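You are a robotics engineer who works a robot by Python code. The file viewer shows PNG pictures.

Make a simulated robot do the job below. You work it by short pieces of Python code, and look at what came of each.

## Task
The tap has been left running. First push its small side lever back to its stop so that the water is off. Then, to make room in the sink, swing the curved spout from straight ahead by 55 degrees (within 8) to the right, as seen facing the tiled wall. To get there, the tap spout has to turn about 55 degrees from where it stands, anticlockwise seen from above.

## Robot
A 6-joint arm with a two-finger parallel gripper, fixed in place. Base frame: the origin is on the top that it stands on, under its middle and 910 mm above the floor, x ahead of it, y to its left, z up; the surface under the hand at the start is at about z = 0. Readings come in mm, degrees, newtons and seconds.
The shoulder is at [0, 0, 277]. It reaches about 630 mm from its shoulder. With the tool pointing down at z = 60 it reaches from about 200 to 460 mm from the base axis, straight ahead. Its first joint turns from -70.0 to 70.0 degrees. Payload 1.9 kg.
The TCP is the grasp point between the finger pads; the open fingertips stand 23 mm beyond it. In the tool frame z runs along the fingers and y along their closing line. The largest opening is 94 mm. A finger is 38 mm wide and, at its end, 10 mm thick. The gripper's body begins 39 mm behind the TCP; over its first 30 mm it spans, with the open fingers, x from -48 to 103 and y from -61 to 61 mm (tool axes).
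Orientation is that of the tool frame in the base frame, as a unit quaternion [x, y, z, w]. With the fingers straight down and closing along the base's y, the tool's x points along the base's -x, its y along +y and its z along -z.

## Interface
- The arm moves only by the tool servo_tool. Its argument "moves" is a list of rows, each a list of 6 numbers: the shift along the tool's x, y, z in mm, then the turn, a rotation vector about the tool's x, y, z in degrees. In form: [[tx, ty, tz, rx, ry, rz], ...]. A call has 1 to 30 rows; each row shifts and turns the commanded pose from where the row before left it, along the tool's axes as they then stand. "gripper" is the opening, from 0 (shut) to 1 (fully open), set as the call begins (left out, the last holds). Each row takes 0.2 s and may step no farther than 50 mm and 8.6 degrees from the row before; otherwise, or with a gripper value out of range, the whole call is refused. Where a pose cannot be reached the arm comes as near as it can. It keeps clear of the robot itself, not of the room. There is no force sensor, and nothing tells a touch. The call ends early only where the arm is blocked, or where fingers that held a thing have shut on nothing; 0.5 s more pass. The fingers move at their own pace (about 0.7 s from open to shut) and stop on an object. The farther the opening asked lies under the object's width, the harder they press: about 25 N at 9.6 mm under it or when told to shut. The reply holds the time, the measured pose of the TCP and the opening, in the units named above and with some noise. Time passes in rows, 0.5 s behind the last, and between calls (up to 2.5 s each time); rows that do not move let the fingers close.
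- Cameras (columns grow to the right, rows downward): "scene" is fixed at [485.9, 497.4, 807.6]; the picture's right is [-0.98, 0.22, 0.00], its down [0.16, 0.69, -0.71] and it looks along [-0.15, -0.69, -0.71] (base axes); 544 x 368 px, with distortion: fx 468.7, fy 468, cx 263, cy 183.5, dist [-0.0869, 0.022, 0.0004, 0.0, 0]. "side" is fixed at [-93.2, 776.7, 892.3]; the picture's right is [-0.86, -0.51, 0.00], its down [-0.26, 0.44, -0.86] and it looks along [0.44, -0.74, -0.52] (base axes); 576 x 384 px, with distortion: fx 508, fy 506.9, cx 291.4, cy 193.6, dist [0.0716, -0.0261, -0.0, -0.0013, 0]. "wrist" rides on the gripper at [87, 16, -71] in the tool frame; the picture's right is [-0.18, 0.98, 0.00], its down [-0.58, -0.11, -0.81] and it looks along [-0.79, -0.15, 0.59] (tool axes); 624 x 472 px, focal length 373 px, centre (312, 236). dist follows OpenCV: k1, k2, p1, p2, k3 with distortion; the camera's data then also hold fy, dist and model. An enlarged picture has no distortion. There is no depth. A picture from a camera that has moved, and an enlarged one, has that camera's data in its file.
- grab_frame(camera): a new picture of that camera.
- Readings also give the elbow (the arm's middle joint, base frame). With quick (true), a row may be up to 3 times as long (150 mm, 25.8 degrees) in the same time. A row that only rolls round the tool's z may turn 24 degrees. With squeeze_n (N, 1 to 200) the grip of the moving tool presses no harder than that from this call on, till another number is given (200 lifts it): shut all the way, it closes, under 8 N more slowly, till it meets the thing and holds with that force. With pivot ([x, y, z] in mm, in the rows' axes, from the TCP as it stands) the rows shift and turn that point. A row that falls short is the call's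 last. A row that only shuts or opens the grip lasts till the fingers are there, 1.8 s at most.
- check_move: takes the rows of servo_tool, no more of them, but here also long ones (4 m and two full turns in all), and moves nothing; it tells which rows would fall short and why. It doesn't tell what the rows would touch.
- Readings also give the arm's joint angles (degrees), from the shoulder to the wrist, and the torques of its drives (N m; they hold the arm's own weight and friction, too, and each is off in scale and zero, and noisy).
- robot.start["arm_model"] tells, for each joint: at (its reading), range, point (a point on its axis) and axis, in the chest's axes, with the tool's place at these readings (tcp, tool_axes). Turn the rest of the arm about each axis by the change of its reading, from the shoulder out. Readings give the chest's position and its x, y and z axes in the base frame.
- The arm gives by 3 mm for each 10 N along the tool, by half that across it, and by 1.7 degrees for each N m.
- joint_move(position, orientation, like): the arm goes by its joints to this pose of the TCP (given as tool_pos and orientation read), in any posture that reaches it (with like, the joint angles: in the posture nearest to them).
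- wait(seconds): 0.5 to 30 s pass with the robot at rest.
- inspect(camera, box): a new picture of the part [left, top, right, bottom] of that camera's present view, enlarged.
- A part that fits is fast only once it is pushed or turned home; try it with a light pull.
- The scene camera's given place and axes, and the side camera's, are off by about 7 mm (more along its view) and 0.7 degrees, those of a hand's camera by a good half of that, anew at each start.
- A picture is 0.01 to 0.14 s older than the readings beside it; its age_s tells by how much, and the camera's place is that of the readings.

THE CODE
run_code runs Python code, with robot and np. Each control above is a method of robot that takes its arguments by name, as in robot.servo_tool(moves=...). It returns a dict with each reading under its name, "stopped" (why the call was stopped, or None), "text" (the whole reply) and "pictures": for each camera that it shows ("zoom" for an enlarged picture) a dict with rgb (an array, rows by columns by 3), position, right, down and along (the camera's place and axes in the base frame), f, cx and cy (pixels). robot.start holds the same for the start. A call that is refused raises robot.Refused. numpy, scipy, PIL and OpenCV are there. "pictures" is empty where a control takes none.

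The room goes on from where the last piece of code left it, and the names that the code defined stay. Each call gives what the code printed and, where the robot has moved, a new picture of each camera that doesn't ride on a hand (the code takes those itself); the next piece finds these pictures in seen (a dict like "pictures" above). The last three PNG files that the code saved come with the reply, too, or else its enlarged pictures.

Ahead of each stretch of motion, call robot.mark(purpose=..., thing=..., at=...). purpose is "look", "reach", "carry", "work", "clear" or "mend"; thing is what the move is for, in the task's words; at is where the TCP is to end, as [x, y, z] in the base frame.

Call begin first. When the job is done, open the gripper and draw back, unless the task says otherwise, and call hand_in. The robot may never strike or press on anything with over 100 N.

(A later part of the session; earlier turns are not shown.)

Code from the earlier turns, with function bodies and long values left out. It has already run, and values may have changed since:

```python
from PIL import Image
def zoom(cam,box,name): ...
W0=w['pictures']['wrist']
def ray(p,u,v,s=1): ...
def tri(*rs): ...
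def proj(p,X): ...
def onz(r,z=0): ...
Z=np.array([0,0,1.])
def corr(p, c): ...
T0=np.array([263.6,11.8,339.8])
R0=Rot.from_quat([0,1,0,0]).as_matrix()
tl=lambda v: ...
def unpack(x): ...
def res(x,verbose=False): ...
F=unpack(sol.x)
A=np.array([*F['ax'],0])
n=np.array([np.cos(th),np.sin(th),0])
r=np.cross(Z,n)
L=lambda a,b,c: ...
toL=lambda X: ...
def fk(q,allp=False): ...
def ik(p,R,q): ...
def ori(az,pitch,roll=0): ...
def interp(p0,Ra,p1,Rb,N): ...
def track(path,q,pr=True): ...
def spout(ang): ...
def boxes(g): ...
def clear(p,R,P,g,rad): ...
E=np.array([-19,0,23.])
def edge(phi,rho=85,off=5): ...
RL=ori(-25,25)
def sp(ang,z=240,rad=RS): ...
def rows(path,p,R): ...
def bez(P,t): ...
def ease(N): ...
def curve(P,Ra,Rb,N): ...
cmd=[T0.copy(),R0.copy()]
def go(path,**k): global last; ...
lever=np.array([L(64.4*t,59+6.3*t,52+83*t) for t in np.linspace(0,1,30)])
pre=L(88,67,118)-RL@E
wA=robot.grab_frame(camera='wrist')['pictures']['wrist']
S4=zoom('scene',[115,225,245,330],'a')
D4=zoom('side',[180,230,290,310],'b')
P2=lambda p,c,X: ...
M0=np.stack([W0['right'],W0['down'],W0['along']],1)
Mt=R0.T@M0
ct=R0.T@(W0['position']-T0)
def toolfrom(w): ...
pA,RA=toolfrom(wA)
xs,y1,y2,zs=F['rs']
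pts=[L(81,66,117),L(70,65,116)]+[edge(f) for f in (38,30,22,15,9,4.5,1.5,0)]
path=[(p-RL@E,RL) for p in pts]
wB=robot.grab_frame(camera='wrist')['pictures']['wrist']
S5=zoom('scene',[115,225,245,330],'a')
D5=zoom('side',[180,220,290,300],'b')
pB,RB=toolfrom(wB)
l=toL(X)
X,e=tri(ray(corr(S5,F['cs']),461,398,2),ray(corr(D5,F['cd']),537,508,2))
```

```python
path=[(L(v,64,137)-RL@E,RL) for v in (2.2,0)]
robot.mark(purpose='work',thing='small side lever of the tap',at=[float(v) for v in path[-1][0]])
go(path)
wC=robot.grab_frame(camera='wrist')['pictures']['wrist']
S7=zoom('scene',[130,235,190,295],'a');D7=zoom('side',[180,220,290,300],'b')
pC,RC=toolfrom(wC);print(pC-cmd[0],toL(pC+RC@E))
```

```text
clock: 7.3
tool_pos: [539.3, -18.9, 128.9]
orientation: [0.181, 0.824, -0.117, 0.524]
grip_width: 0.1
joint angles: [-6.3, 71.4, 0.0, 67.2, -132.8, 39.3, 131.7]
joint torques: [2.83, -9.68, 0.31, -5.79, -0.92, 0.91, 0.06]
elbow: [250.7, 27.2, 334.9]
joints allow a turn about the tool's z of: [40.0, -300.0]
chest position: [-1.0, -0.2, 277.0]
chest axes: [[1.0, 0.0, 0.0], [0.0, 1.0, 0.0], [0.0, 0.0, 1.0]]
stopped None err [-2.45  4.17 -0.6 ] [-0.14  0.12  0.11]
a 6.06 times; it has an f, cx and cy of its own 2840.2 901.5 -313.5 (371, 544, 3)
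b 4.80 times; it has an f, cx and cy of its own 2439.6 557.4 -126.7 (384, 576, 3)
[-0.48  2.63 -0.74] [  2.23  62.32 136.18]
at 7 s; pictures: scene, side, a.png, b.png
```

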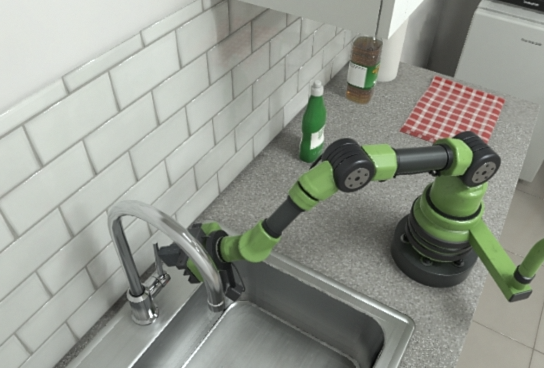

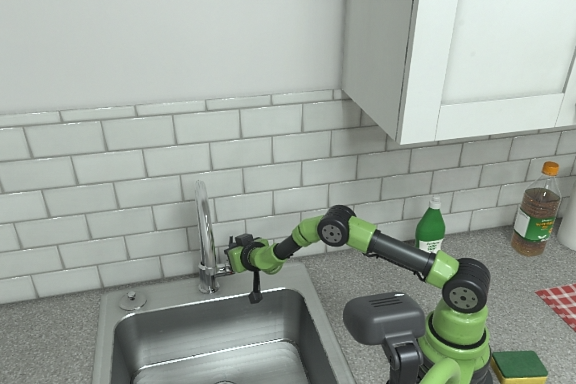

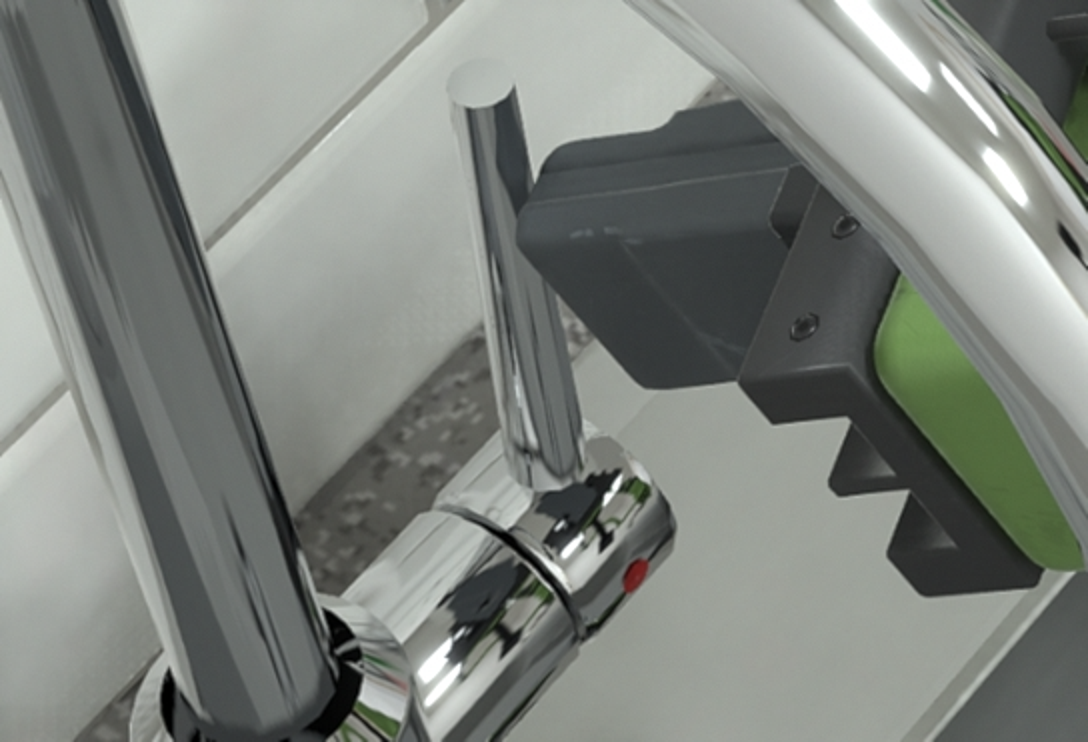

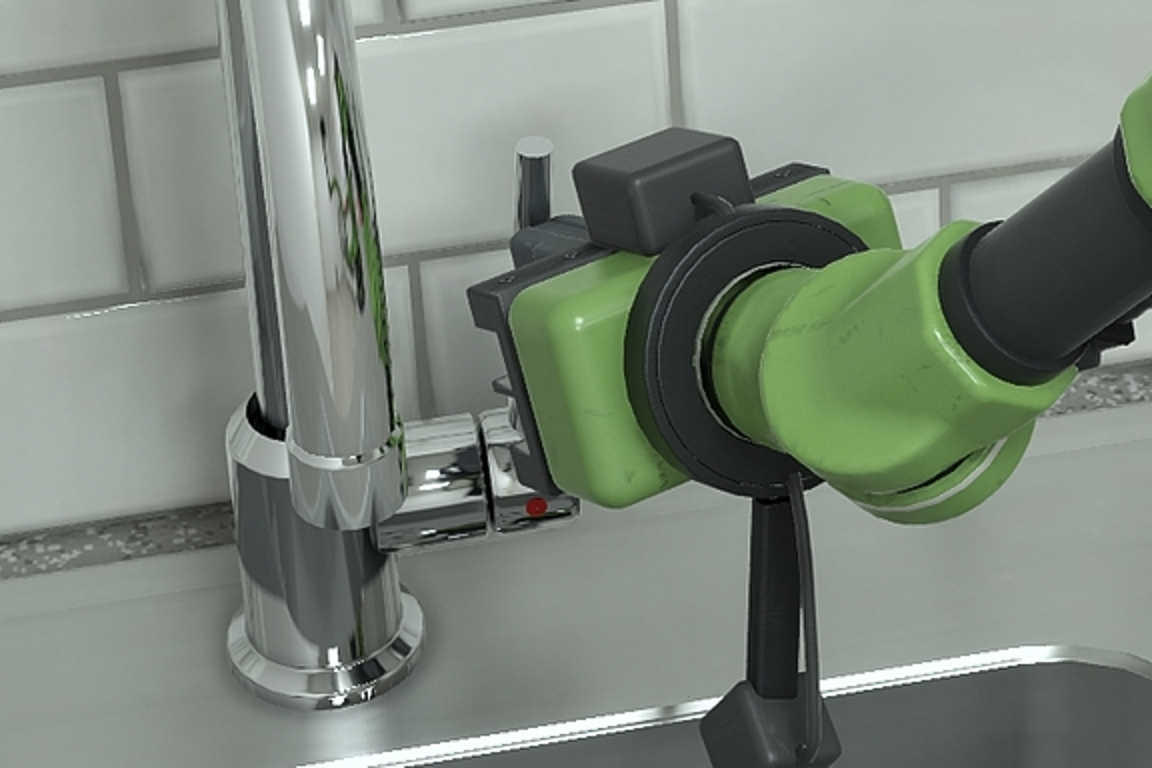

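```python
X,e=tri(ray(corr(S7,F['cs']),481,84,2),ray(corr(D7,F['cd']),534,146,2));l=toL(X);print(l,e,np.degrees(np.arctan2(l[0],l[2]-52)))
qn=np.array(last['joint angles'])
Rg=ori(-38,22);pg=sp(0,238,191)
path=curve([cmd[0],L(150,85,128),L(255,0,140),L(228,3,220),pg],RL,Rg,16)
for p,R in path:print(toL(p).round(),clear(p,R,spout(0),.65,13))
q=track(path,qn)
print(robot.check_move(moves=rows(path,*cmd))['text'])
sw=[(sp(55*t,238,191),ori(-38+24*t,22)) for t in ease(14)]
q=track(sw,q)
for p,R in sw[::3]+sw[-1:]:
    a=np.degrees(np.arctan2(toL(p)[1],toL(p)[0]));print(round(a),clear(p,R,spout(a),.25,11.5))
```

```text
[  0.83  65.14 157.94] [0.15 0.15] 0.4495329119777597
[ 40.  75. 129.] {'f1': 23, 'f2': 81, 'body': 51, 'cam': 86, 'wr': 62}
[ 60.  74. 130.] {'f1': 39, 'f2': 83, 'body': 39, 'cam': 81, 'wr': 54}
[ 84.  72. 130.] {'f1': 60, 'f2': 90, 'body': 27, 'cam': 76, 'wr': 44}
[112.  67. 132.] {'f1': 48, 'f2': 102, 'body': 13, 'cam': 73, 'wr': 37}
[139.  59. 136.] {'f1': 28, 'f2': 93, 'body': -4, 'cam': 71, 'wr': 44}
[165.  48. 142.] {'f1': 19, 'f2': 76, 'body': -7, 'cam': 72, 'wr': 60}
[187.  37. 151.] {'f1': 17, 'f2': 60, 'body': 11, 'cam': 77, 'wr': 77}
[204.  27. 162.] {'f1': 13, 'f2': 45, 'body': 24, 'cam': 81, 'wr': 90}
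[214.  17. 176.] {'f1': 11, 'f2': 32, 'body': 32, 'cam': 83, 'wr': 99}
[218.  11. 190.] {'f1': 13, 'f2': 22, 'body': 35, 'cam': 82, 'wr': 103}
[218.   6. 203.] {'f1': 17, 'f2': 18, 'body': 34, 'cam': 79, 'wr': 103}
[213.   3. 215.] {'f1': 19, 'f2': 17, 'body': 31, 'cam': 74, 'wr': 101}
[207.   2. 225.] {'f1': 19, 'f2': 16, 'body': 26, 'cam': 68, 'wr': 97}
[201.   1. 232.] {'f1': 18, 'f2': 17, 'body': 22, 'cam': 61, 'wr': 93}
[195.   0. 236.] {'f1': 18, 'f2': 17, 'body': 18, 'cam': 55, 'wr': 89}
[191.   0. 238.] {'f1': 18, 'f2': 17, 'body': 15, 'cam': 51, 'wr': 86}
[532. -14. 129.] [  -7.   70.    0.   70. -134.   42.  133.] 0.0 3.0
[518.  -1. 130.] [ -10.   68.    0.   75. -135.   46.  135.] 0.0 5.0
[503.  18. 130.] [ -13.   67.    0.   80. -135.   50.  136.] 0.0 5.0
[487.  41. 132.] [ -18.   65.    0.   84. -132.   54.  136.] 0.0 4.0
[473.  67. 136.] [ -22.   64.    0.   85. -128.   58.  133.] 0.0 5.0
[462.  92. 142.] [ -27.   64.    0.   85. -122.   61.  130.] 0.0 5.0
[454. 116. 151.] [ -31.   63.    0.   82. -117.   64.  125.] 0.0 6.0
[450. 135. 162.] [ -34.   63.    0.   79. -112.   67.  119.] 0.0 6.0
[449. 149. 176.] [ -36.   63.    0.   75. -108.   69.  113.] 0.0 6.0
[451. 157. 190.] [ -37.   62.    0.   71. -105.   71.  108.] 0.0 5.0
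[455. 160. 203.] [ -37.   62.    0.   67. -103.   73.  103.] 0.0 5.0
[460. 159. 215.] [ -37.   62.    0.   64. -101.   74.   99.] 0.0 4.0
[465. 155. 225.] [ -36.   62.    0.   62. -100.   75.   96.] 0.0 3.0
[470. 151. 232.] [ -35.   62.    0.   59. -100.   76.   93.] 0.0 3.0
[475. 147. 236.] [-34.  62.   0.  57. -99.  76.  92.] 0.0 2.0
[478. 145. 238.] [-34.  62.   0.  56. -99.  76.  91.] 0.0 1.0
every row is in reach
[474. 141. 238.] [ -34.   60.    0.   61. -100.   74.   94.] 0.0 5.0
[468. 134. 238.] [ -33.   57.    0.   68. -102.   72.   99.] 0.0 7.0
[460. 125. 238.] [ -33.   54.    0.   75. -105.   69.  105.] 0.0 8.0
[452. 113. 238.] [ -31.   50.    0.   83. -109.   66.  111.] 0.0 8.0
[444.  99. 238.] [ -30.   47.    0.   91. -114.   63.  117.] 0.0 8.0
[437.  84. 238.] [ -28.   44.    0.   98. -120.   61.  124.] 0.0 7.0
[431.  67. 238.] [ -25.   41.    0.  105. -127.   59.  130.] 0.0 7.0
[426.  50. 238.] [ -22.   39.    0.  110. -134.   57.  136.] 0.0 8.0
[424.  33. 238.] [ -18.   37.    0.  114. -142.   56.  141.] 0.0 8.0
[422.  18. 238.] [ -14.   36.    0.  117. -150.   55.  146.] 0.0 8.0
[422.   3. 238.] [ -10.   36.    0.  119. -157.   54.  149.] 0.0 7.0
[423.  -9. 238.] [  -7.   35.    0.  120. -163.   53.  153.] 0.0 6.0
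[424. -18. 238.] [  -5.   35.    0.  120. -168.   52.  155.] 0.0 5.0
[425. -23. 238.] [  -3.   35.    0.  120. -171.   52.  156.] 0.0 3.0
2 {'f1': 0, 'f2': 0, 'body': 16, 'cam': 53, 'wr': 87}
12 {'f1': 0, 'f2': 0, 'body': 16, 'cam': 53, 'wr': 87}
28 {'f1': 0, 'f2': 1, 'body': 16, 'cam': 53, 'wr': 87}
43 {'f1': 0, 'f2': 1, 'body': 16, 'cam': 53, 'wr': 87}
53 {'f1': -1, 'f2': 1, 'body': 16, 'cam': 53, 'wr': 87}
55 {'f1': -1, 'f2': 1, 'body': 16, 'cam': 53, 'wr': 87}
at 7 s; pictures: scene, side
```

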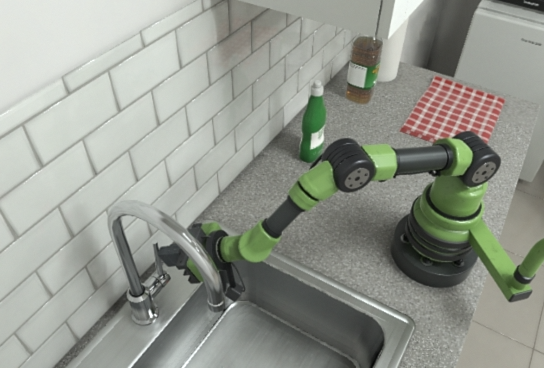

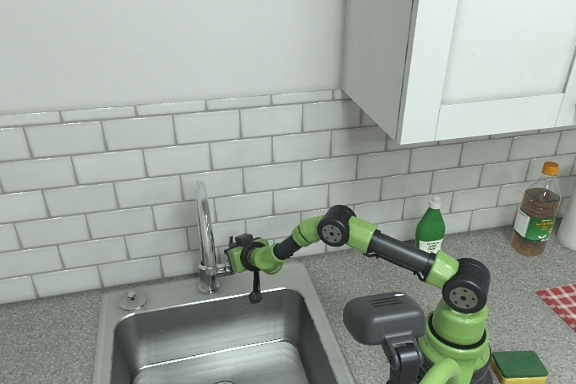

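```python
Rg=ori(-36,24);pg=sp(0,230,190)
path=curve([cmd[0],L(170,105,122),L(285,45,135),L(240,-5,200),pg],RL,Rg,17)
for p,R in path:print(toL(p).round(),clear(p,R,spout(0),.7,13))
q=track(path,qn)
print(robot.check_move(moves=rows(path,*cmd))['text'])
sw=[(sp(55*t,230,190),ori(-36+15*t,24)) for t in ease(14)]
q=track(sw,q)
for p,R in sw[::3]+sw[-1:]:
    a=np.degrees(np.arctan2(toL(p)[1],toL(p)[0]));print(round(a),clear(p,R,spout(a),.25,11.5))
pe,Re=sw[-1]
back=curve([pe,pe-Re[:,2]*95],Re,Re,6);track(back,q)
```

```text
[ 41.  77. 129.] {'f1': 24, 'f2': 85, 'body': 52, 'cam': 88, 'wr': 64}
[ 62.  80. 128.] {'f1': 43, 'f2': 91, 'body': 43, 'cam': 85, 'wr': 59}
[ 88.  81. 128.] {'f1': 67, 'f2': 101, 'body': 36, 'cam': 86, 'wr': 53}
[116.  81. 128.] {'f1': 55, 'f2': 117, 'body': 26, 'cam': 87, 'wr': 53}
[146.  78. 130.] {'f1': 43, 'f2': 113, 'body': 15, 'cam': 88, 'wr': 63}
[174.  72. 134.] {'f1': 38, 'f2': 102, 'body': 13, 'cam': 92, 'wr': 78}
[198.  63. 140.] {'f1': 35, 'f2': 89, 'body': 28, 'cam': 99, 'wr': 94}
[216.  52. 149.] {'f1': 32, 'f2': 76, 'body': 42, 'cam': 104, 'wr': 108}
[228.  41. 159.] {'f1': 26, 'f2': 61, 'body': 50, 'cam': 107, 'wr': 116}
[234.  29. 170.] {'f1': 21, 'f2': 47, 'body': 53, 'cam': 105, 'wr': 119}
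[233.  19. 183.] {'f1': 19, 'f2': 34, 'body': 50, 'cam': 99, 'wr': 116}
[228.  11. 194.] {'f1': 19, 'f2': 25, 'body': 43, 'cam': 91, 'wr': 111}
[220.   5. 205.] {'f1': 21, 'f2': 19, 'body': 35, 'cam': 81, 'wr': 104}
[211.   2. 215.] {'f1': 22, 'f2': 18, 'body': 26, 'cam': 71, 'wr': 96}
[202.  -0. 222.] {'f1': 22, 'f2': 18, 'body': 19, 'cam': 62, 'wr': 89}
[195.  -0. 227.] {'f1': 21, 'f2': 19, 'body': 13, 'cam': 55, 'wr': 84}
[190.  -0. 230.] {'f1': 20, 'f2': 20, 'body': 9, 'cam': 50, 'wr': 80}
[530. -15. 129.] [  -7.   70.    0.   71. -135.   42.  134.] 0.0 4.0
[513.  -3. 128.] [  -9.   68.    0.   78. -138.   47.  137.] 0.0 7.0
[494.  14. 128.] [ -13.   66.    0.   85. -139.   52.  140.] 0.0 7.0
[473.  35. 128.] [ -17.   64.    0.   90. -137.   56.  141.] 0.0 5.0
[455.  58. 130.] [ -22.   62.    0.   93. -134.   60.  140.] 0.0 5.0
[439.  82. 134.] [ -27.   61.    0.   95. -129.   63.  139.] 0.0 5.0
[429. 105. 140.] [ -31.   61.    0.   94. -123.   65.  135.] 0.0 6.0
[423. 126. 149.] [ -35.   60.    0.   91. -118.   66.  130.] 0.0 6.0
[423. 142. 159.] [ -37.   60.    0.   87. -113.   68.  125.] 0.0 6.0
[427. 154. 170.] [ -38.   60.    0.   82. -109.   69.  119.] 0.0 6.0
[434. 161. 183.] [ -38.   60.    0.   77. -105.   70.  113.] 0.0 6.0
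[444. 163. 194.] [ -38.   61.    0.   72. -103.   71.  107.] 0.0 6.0
[454. 162. 205.] [ -37.   61.    0.   68. -101.   72.  102.] 0.0 5.0
[463. 158. 215.] [-36.  61.   0.  64. -99.  72.  98.] 0.0 4.0
[470. 153. 222.] [-35.  61.   0.  61. -98.  72.  96.] 0.0 3.0
[475. 148. 227.] [-34.  61.   0.  60. -98.  72.  94.] 0.0 2.0
[479. 144. 230.] [-33.  61.   0.  59. -97.  72.  93.] 0.0 1.0
every row is in reach
[475. 140. 230.] [-33.  60.   0.  63. -99.  71.  95.] 0.0 4.0
[468. 133. 230.] [ -33.   57.    0.   69. -100.   69.  100.] 0.0 6.0
[461. 124. 230.] [ -32.   54.    0.   76. -103.   67.  105.] 0.0 7.0
[453. 112. 230.] [ -31.   51.    0.   83. -107.   64.  110.] 0.0 7.0
[445.  99. 230.] [ -29.   48.    0.   90. -111.   62.  116.] 0.0 7.0
[438.  83. 230.] [ -28.   45.    0.   96. -116.   60.  122.] 0.0 7.0
[432.  67. 230.] [ -25.   43.    0.  102. -122.   58.  127.] 0.0 6.0
[427.  50. 230.] [ -22.   41.    0.  107. -128.   57.  132.] 0.0 6.0
[425.  33. 230.] [ -19.   39.    0.  111. -134.   55.  137.] 0.0 6.0
[423.  18. 230.] [ -16.   38.    0.  114. -140.   54.  141.] 0.0 6.0
[423.   3. 230.] [ -13.   37.    0.  115. -146.   53.  144.] 0.0 6.0
[424.  -9. 230.] [ -10.   37.    0.  116. -150.   52.  146.] 0.0 5.0
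[425. -18. 230.] [  -8.   37.    0.  117. -154.   51.  148.] 0.0 4.0
[426. -23. 230.] [  -6.   37.    0.  117. -156.   51.  150.] 0.0 2.0
2 {'f1': 0, 'f2': 0, 'body': 11, 'cam': 52, 'wr': 82}
12 {'f1': 0, 'f2': 0, 'body': 11, 'cam': 52, 'wr': 82}
28 {'f1': 0, 'f2': 0, 'body': 11, 'cam': 52, 'wr': 82}
43 {'f1': 0, 'f2': 1, 'body': 11, 'cam': 52, 'wr': 81}
53 {'f1': 0, 'f2': 1, 'body': 10, 'cam': 52, 'wr': 81}
55 {'f1': 0, 'f2': 1, 'body': 10, 'cam': 52, 'wr': 81}
[418. -20. 234.] [  -7.   35.    0.  119. -156.   52.  149.] 0.0 2.0
[403. -15. 241.] [  -9.   32.    0.  123. -155.   53.  149.] 0.0 4.0
[386.  -8. 249.] [ -11.   28.    0.  128. -153.   54.  148.] 0.0 5.0
[368.  -1. 258.] [ -13.   24.    0.  132. -150.   56.  147.] 0.0 4.0
[353.   5. 265.] [ -16.   21.    0.  135. -148.   56.  146.] 0.0 3.0
[345.   8. 269.] [ -17.   19.    0.  137. -146.   57.  146.] 0.0 2.0
at 7 s; pictures: scene, side
```

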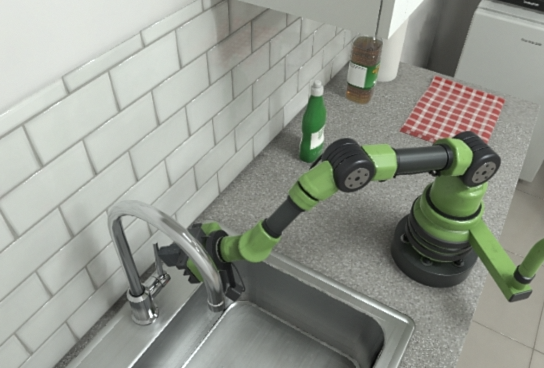

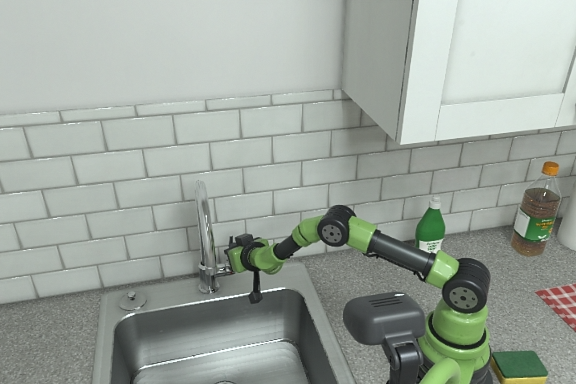

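```python
pg=sp(0,238,190)
path=curve([cmd[0],L(172,110,122),L(288,48,135),L(240,-5,208),pg],RL,Rg,17)
print([min(clear(p,R,spout(0),.7,13).values()) for p,R in path])
print(robot.check_move(moves=rows(path,*cmd))['text'])
robot.mark(purpose='reach',thing='curved spout',at=[float(v) for v in pg])
go(path,gripper=0.7)
wD=robot.grab_frame(camera='wrist')['pictures']['wrist'];Image.fromarray(wD['rgb']).resize((1248,944),Image.BICUBIC).save('w.png')
S8=zoom('scene',[100,195,290,345],'a');D8=zoom('side',[160,200,290,330],'b')
pD,RD=toolfrom(wD);print(pD-cmd[0])
print(P2(wD,'cw',[sp(0,202),sp(0,221)]))
```

```text
[24, 44, 37, 28, 17, 16, 30, 31, 25, 19, 17, 19, 20, 18, 18, 15, 12]
every row is in reach
clock: 11.3
tool_pos: [478.2, 146.0, 238.9]
orientation: [0.259, 0.797, -0.166, 0.52]
grip_width: 65.4
joint angles: [-33.5, 60.5, 0.0, 58.7, -97.2, 72.2, 91.7]
joint torques: [-0.15, -8.5, 0.29, -3.07, -0.78, 0.08, 0.01]
elbow: [195.5, 126.4, 383.0]
joints allow a turn about the tool's z of: [80.0, -260.0]
chest position: [-1.0, -0.2, 277.0]
chest axes: [[1.0, 0.0, 0.0], [0.0, 1.0, 0.0], [0.0, 0.0, 1.0]]
stopped None err [-0.31  1.83  0.9 ] [ 0.13 -0.29  0.17]
a 2.42 times; it has an f, cx and cy of its own 1133.5 440.1 -28.0 (371, 544, 3)
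b 2.96 times; it has an f, cx and cy of its own 1504.7 483.4 -19.1 (384, 576, 3)
[-0.39  0.06 -1.38]
[[565.6  205.83]
 [593.57 342.38]]
at 11 s; pictures: scene, side, w.png, a.png, b.png
```

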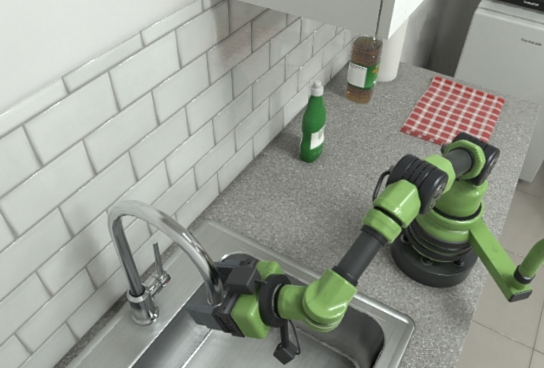

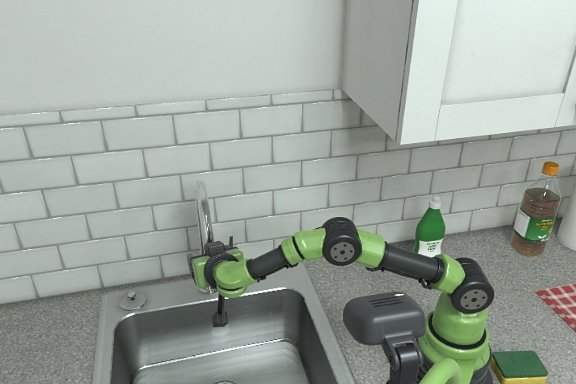

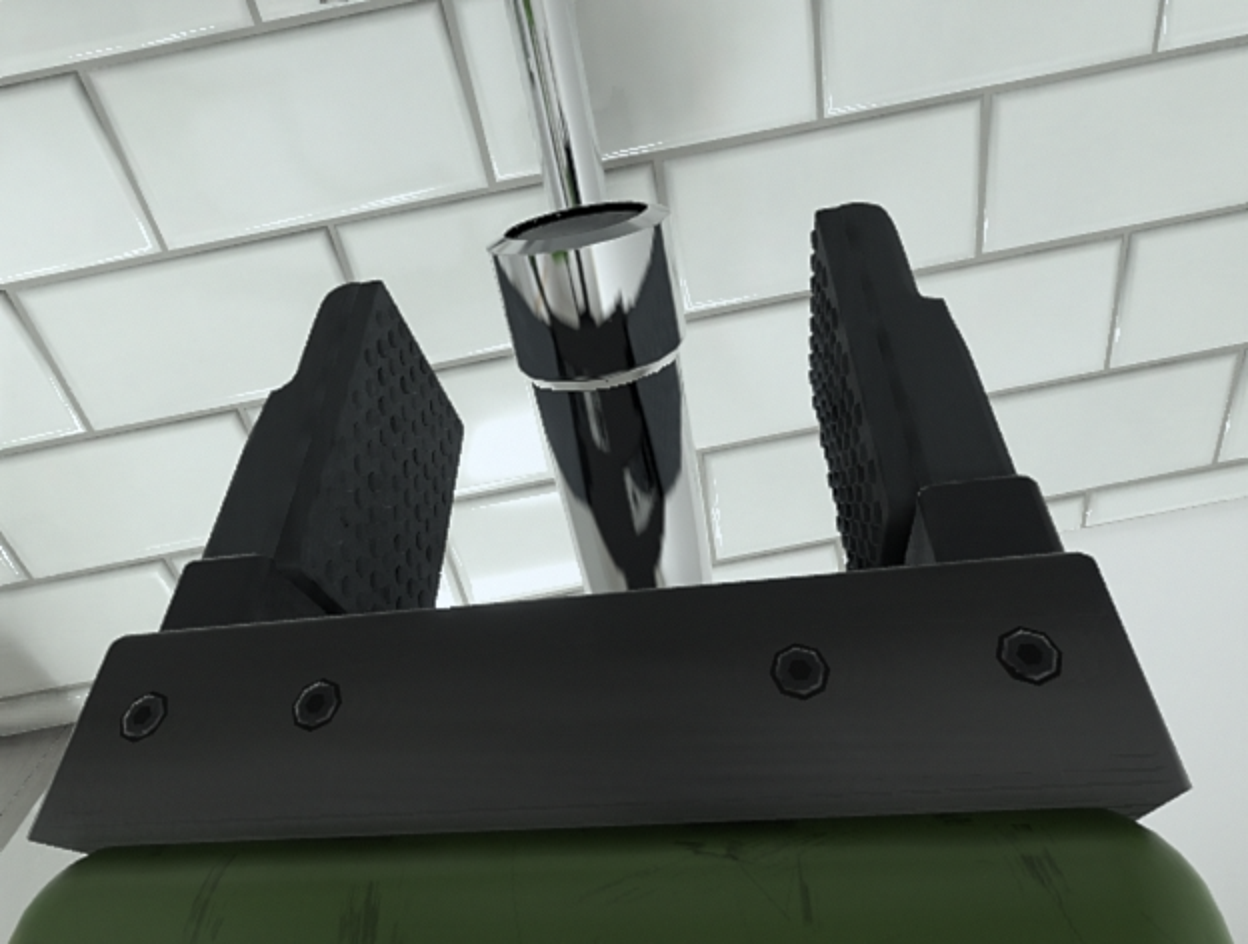

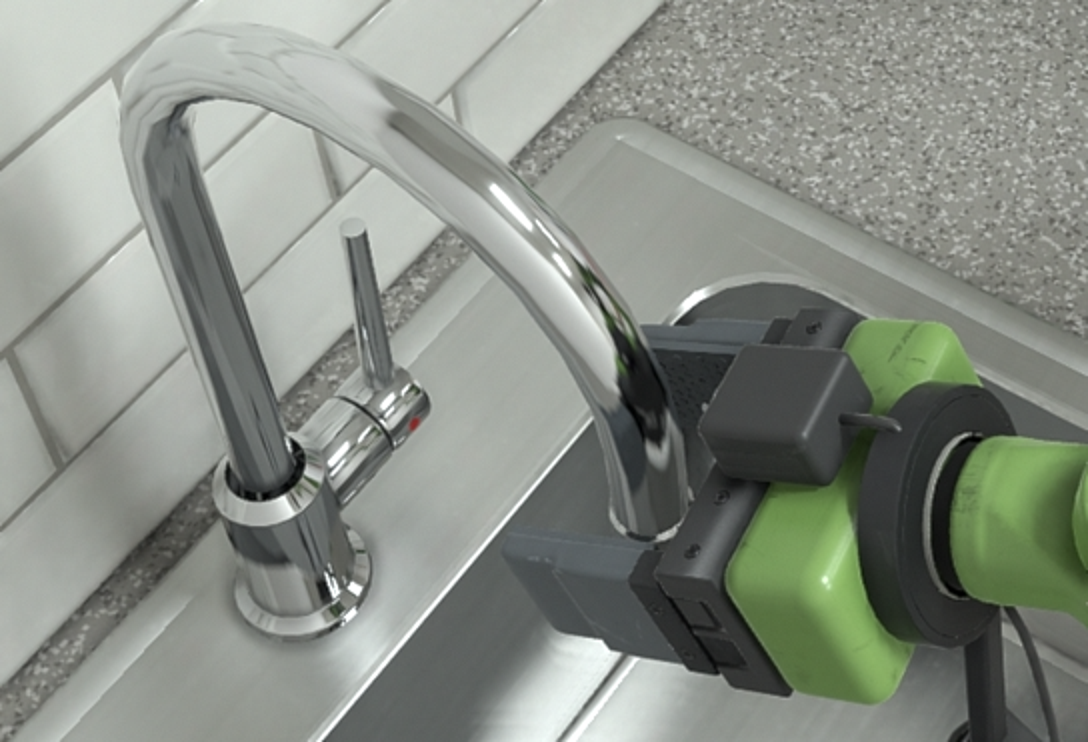

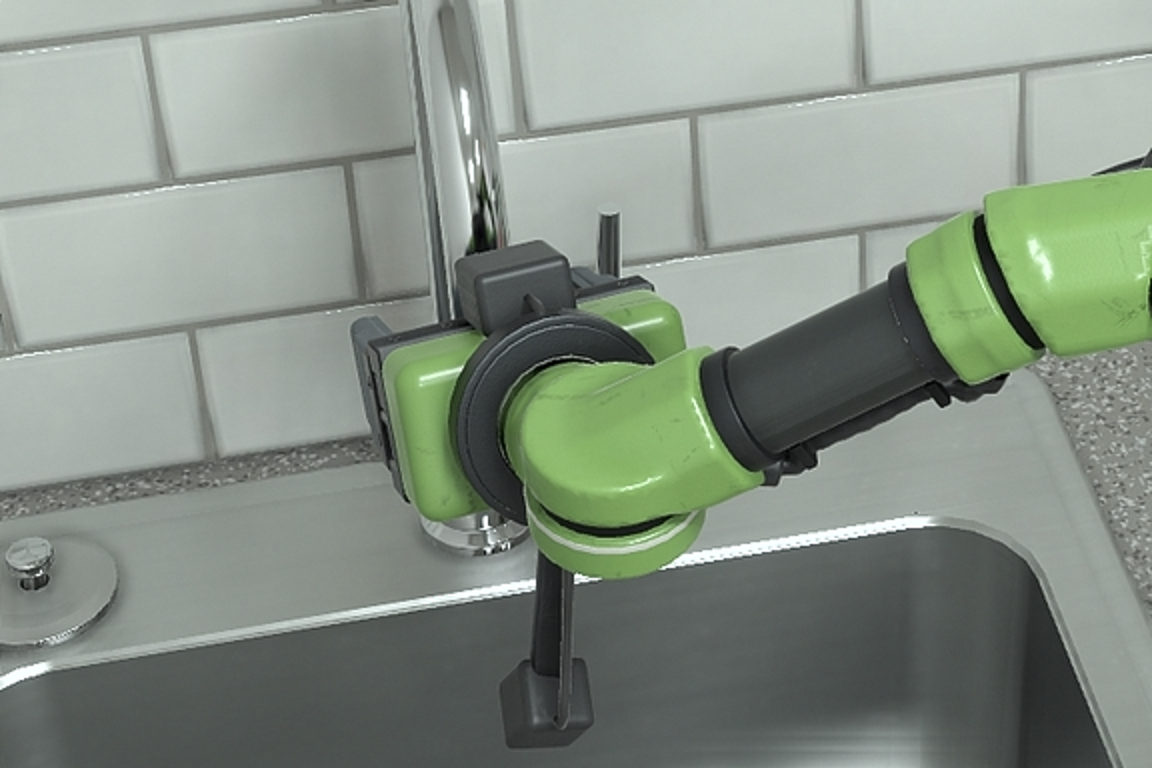

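```python
sw=[(pg,Rg)]*2+[(sp(55*t,238,190),ori(-36+15*t,24)) for t in ease(16)]
ck=robot.check_move(moves=rows(sw,*cmd));print(ck['text']);assert 'every row is in reach' in ck['text']
robot.mark(purpose='work',thing='curved spout',at=[float(v) for v in sw[-1][0]])
go(sw,gripper=0,squeeze_n=8)
wE=robot.grab_frame(camera='wrist')['pictures']['wrist'];Image.fromarray(wE['rgb']).resize((1248,944),Image.BICUBIC).save('w.png')
S9=zoom('scene',[100,170,290,335],'a');D9=zoom('side',[170,160,330,310],'b')
pE,RE=toolfrom(wE);print(pE-cmd[0])
print(P2(wE,'cw',[sp(55,202),sp(55,221)]),P2(S9,'cs',[sp(55,221)]),P2(D9,'cd',[sp(55,221)]))
```

```text
every row is in reach
clock: 18.2
tool_pos: [426.0, -21.8, 238.9]
orientation: [0.153, 0.825, -0.102, 0.535]
grip_width: 23.1
joint angles: [-6.7, 35.3, 0.0, 116.7, -153.7, 49.5, 147.8]
joint torques: [0.87, -6.22, 0.37, -2.5, -0.12, 0.82, 0.14]
elbow: [169.5, 19.9, 471.5]
joints allow a turn about the tool's z of: [20.0, -320.0]
chest position: [-1.0, -0.2, 277.0]
chest axes: [[1.0, 0.0, 0.0], [0.0, 1.0, 0.0], [0.0, 0.0, 1.0]]
stopped None err [-0.04  1.46  0.9 ] [-0.24  0.12 -0.18]
a 2.21 times; it has an f, cx and cy of its own 1033.6 425.1 30.1 (371, 544, 3)
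b 2.56 times; it has an f, cx and cy of its own 1302.0 393.2 86.1 (384, 576, 3)
[1.2  0.02 0.16]
[[563.95 195.23]
 [591.43 335.71]] [[710.39 179.23]] [[703.76 378.22]]
at 18 s; pictures: scene, side, w.png, a.png, b.png
```

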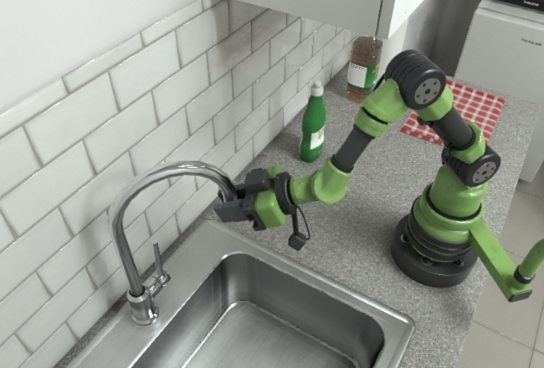

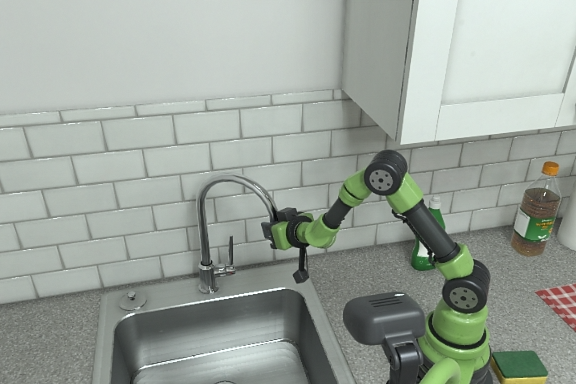

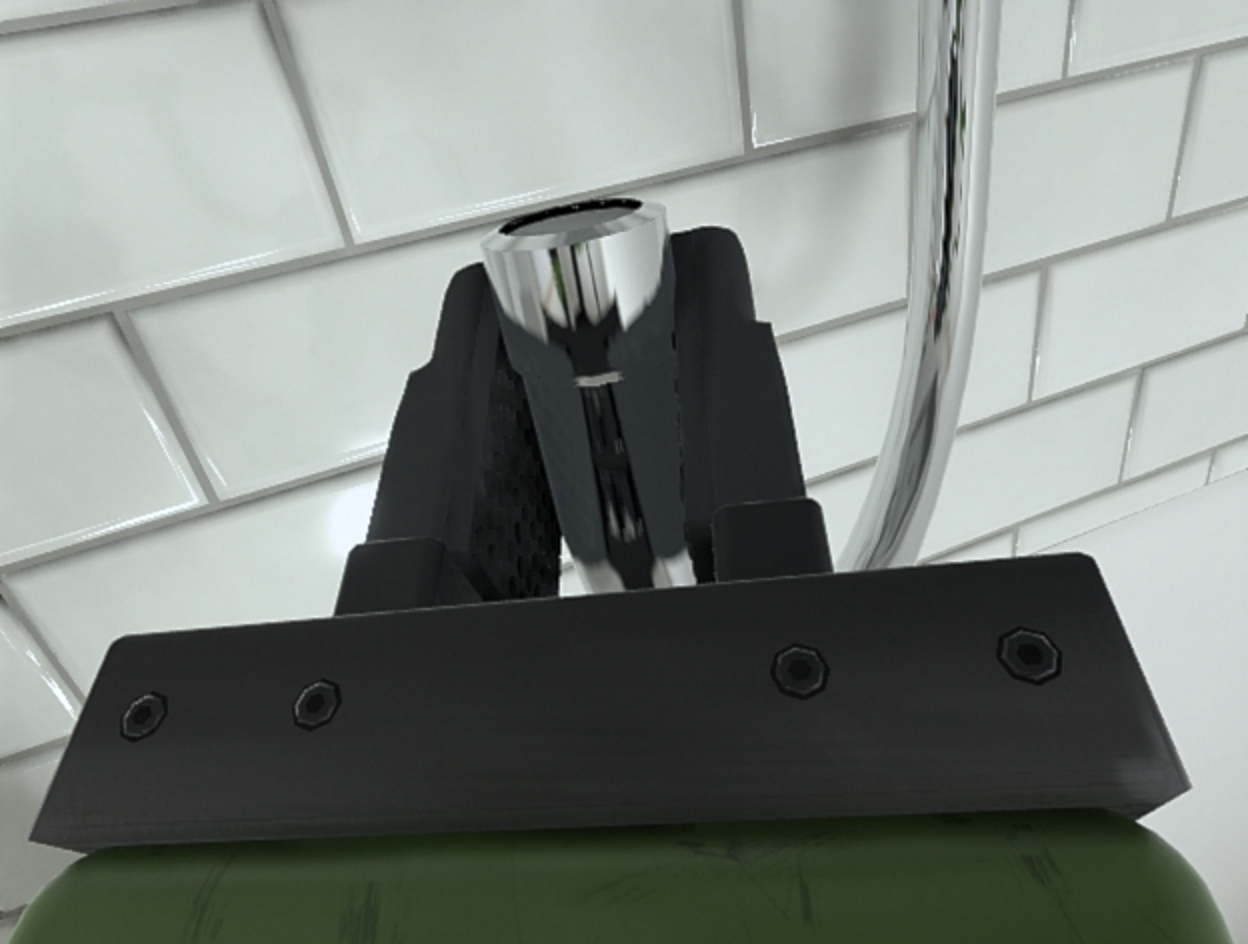

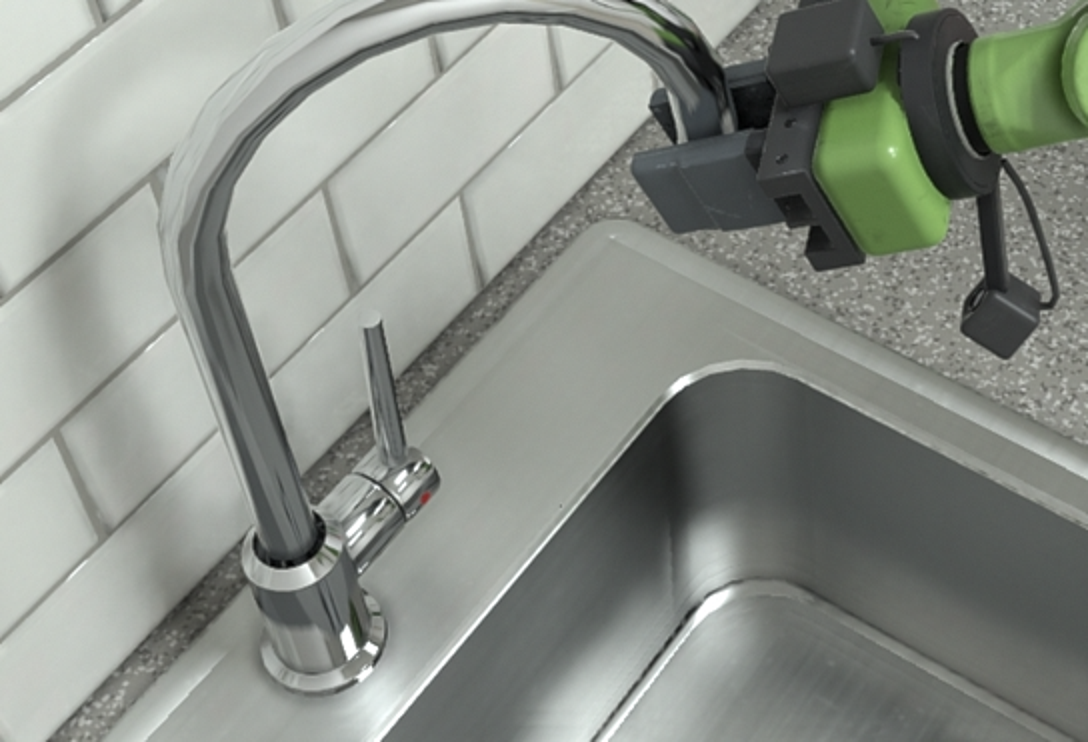

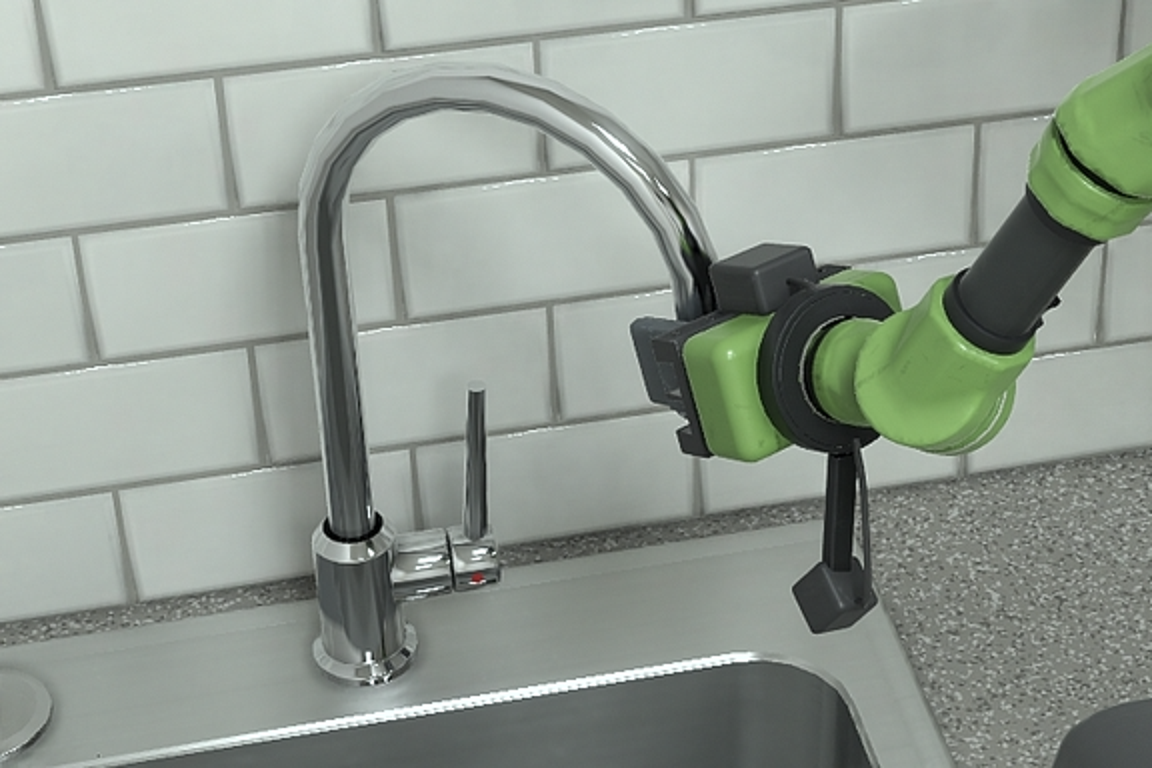

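```python
pe,Re=cmd
back=[(pe,Re)]+curve([pe,pe-Re[:,2]*65,pe-Re[:,2]*120+Z*25],Re,Re,8)
print([min(clear(p,R,spout(55),1,13).values()) for p,R in back])
track(back,np.array(last['joint angles']))
ck=robot.check_move(moves=rows(back,*cmd));print(ck['text']);assert 'every row is in reach' in ck['text']
robot.mark(purpose='clear',thing='curved spout',at=[float(v) for v in back[-1][0]])
go(back,gripper=1)
S10=zoom('scene',[100,150,290,335],'a');D10=zoom('side',[170,160,330,310],'b')
print(P2(S10,'cs',[sp(55,221),L(0,65,158)]),P2(D10,'cd',[sp(55,221),L(0,65,158)]))
```

```text
[11, 20, 33, 34, 42, 55, 69, 81, 89]
[426. -23. 238.] [  -6.   35.    0.  117. -154.   49.  148.] 0.0 1.0
[419. -20. 242.] [  -7.   34.    0.  119. -154.   50.  148.] 0.0 2.0
[406. -16. 248.] [  -8.   31.    0.  122. -153.   51.  148.] 0.0 3.0
[390.  -9. 258.] [ -10.   27.    0.  126. -151.   52.  147.] 0.0 4.0
[373.  -3. 270.] [ -13.   22.    0.  130. -147.   52.  145.] 0.0 5.0
[356.   4. 283.] [ -15.   18.    0.  133. -143.   52.  142.] 0.0 5.0
[341.   9. 295.] [ -18.   13.    0.  135. -138.   51.  138.] 0.0 5.0
[330.  14. 306.] [ -20.    9.    0.  136. -133.   51.  134.] 0.0 5.0
[324.  16. 312.] [ -21.    7.    0.  137. -130.   51.  132.] 0.0 3.0
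every row is in reach
clock: 21.2
tool_pos: [323.7, 14.4, 311.4]
orientation: [0.153, 0.824, -0.101, 0.535]
grip_width: 94.0
joint angles: [-21.5, 7.4, 0.0, 137.0, -129.9, 51.1, 131.5]
joint torques: [0.46, -4.06, 0.44, -3.07, -0.36, 0.43, 0.03]
elbow: [52.0, 22.0, 529.4]
joints allow a turn about the tool's z of: [40.0, -300.0]
chest position: [-1.0, -0.2, 277.0]
chest axes: [[1.0, 0.0, 0.0], [0.0, 1.0, 0.0], [0.0, 0.0, 1.0]]
stopped None err [ 0.01 -1.62 -0.41] [-0.15  0.04 -0.14]
a 1.97 times; it has an f, cx and cy of its own 922.7 408.6 66.7 (371, 544, 3)
b 2.56 times; it has an f, cx and cy of its own 1302.0 393.2 86.1 (384, 576, 3)
[[692.44 239.71]
 [386.54 363.71]] [[703.76 378.22]
 [476.02 384.88]]
at 21 s; pictures: scene, side, a.png, b.png
```

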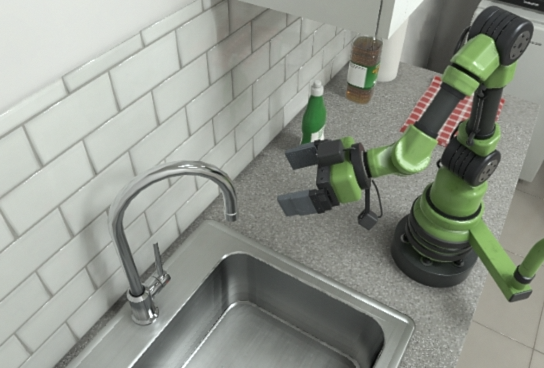

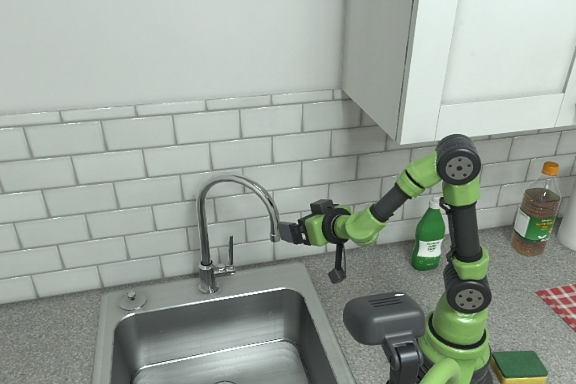

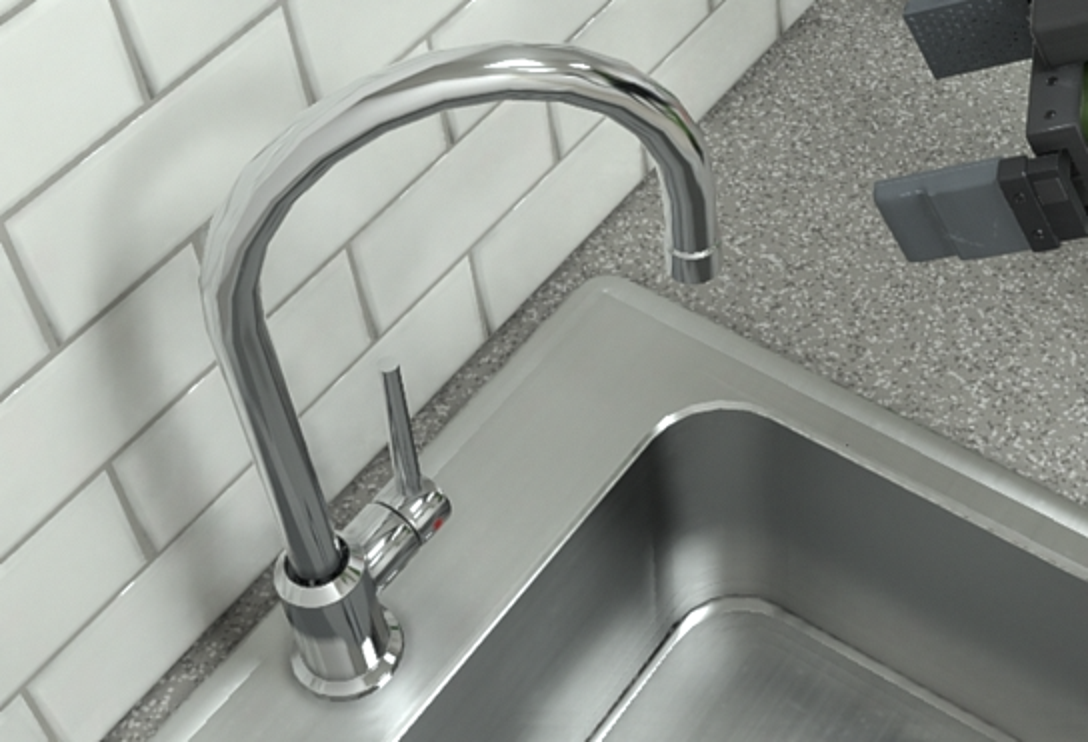

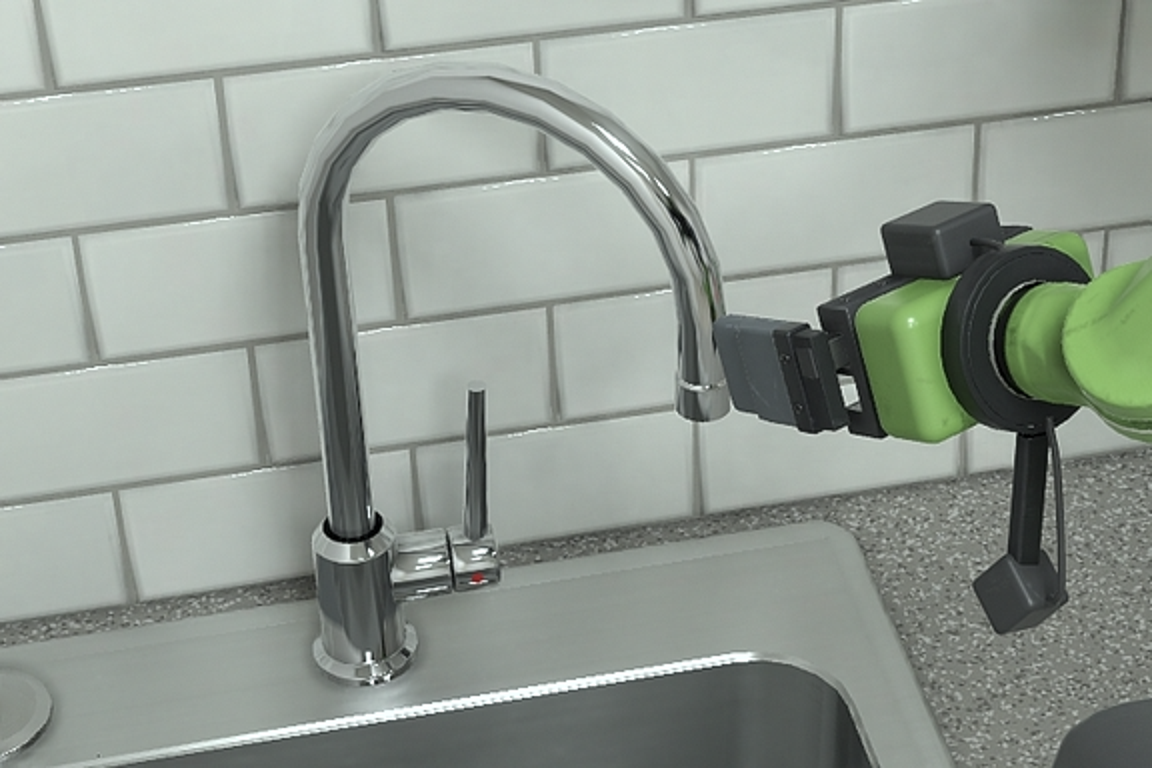

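```python
X,e=tri(ray(corr(S10,F['cs']),693,243,2),ray(corr(D10,F['cd']),702,378,2));l=toL(X);print('spout',l,e,np.degrees(np.arctan2(l[1],l[0])))
X,e=tri(ray(corr(S10,F['cs']),389,365,2),ray(corr(D10,F['cd']),476,386,2));l=toL(X);print('lever',l,e,np.degrees(np.arctan2(l[0],l[2]-52)))
S11=zoom('scene',[130,235,190,295],'a')
```

```text
spout [109.76 153.46 221.74] [0.5 0.5] 54.426454421039146
lever [  1.8   64.8  158.56] [0.02 0.02] 0.9684651991573325
a 6.06 times; it has an f, cx and cy of its own 2840.2 901.5 -313.5 (371, 544, 3)
at 21 s; pictures: a.png
```

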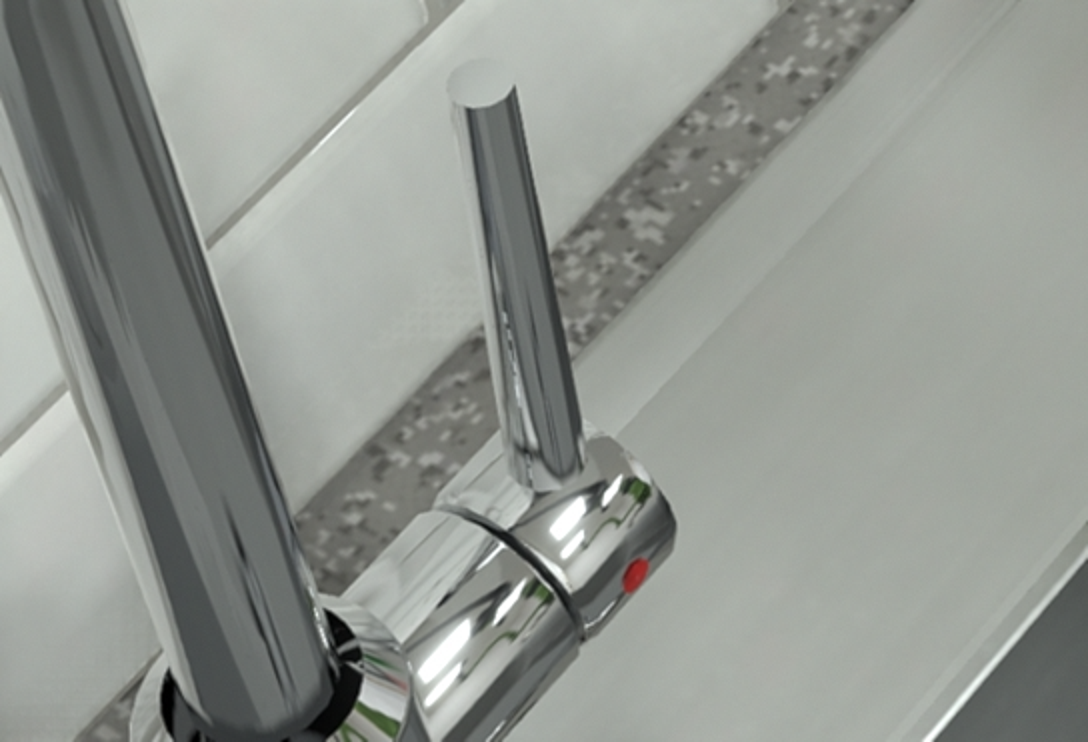

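Request:
hand_in()

```text
Handed in.
```

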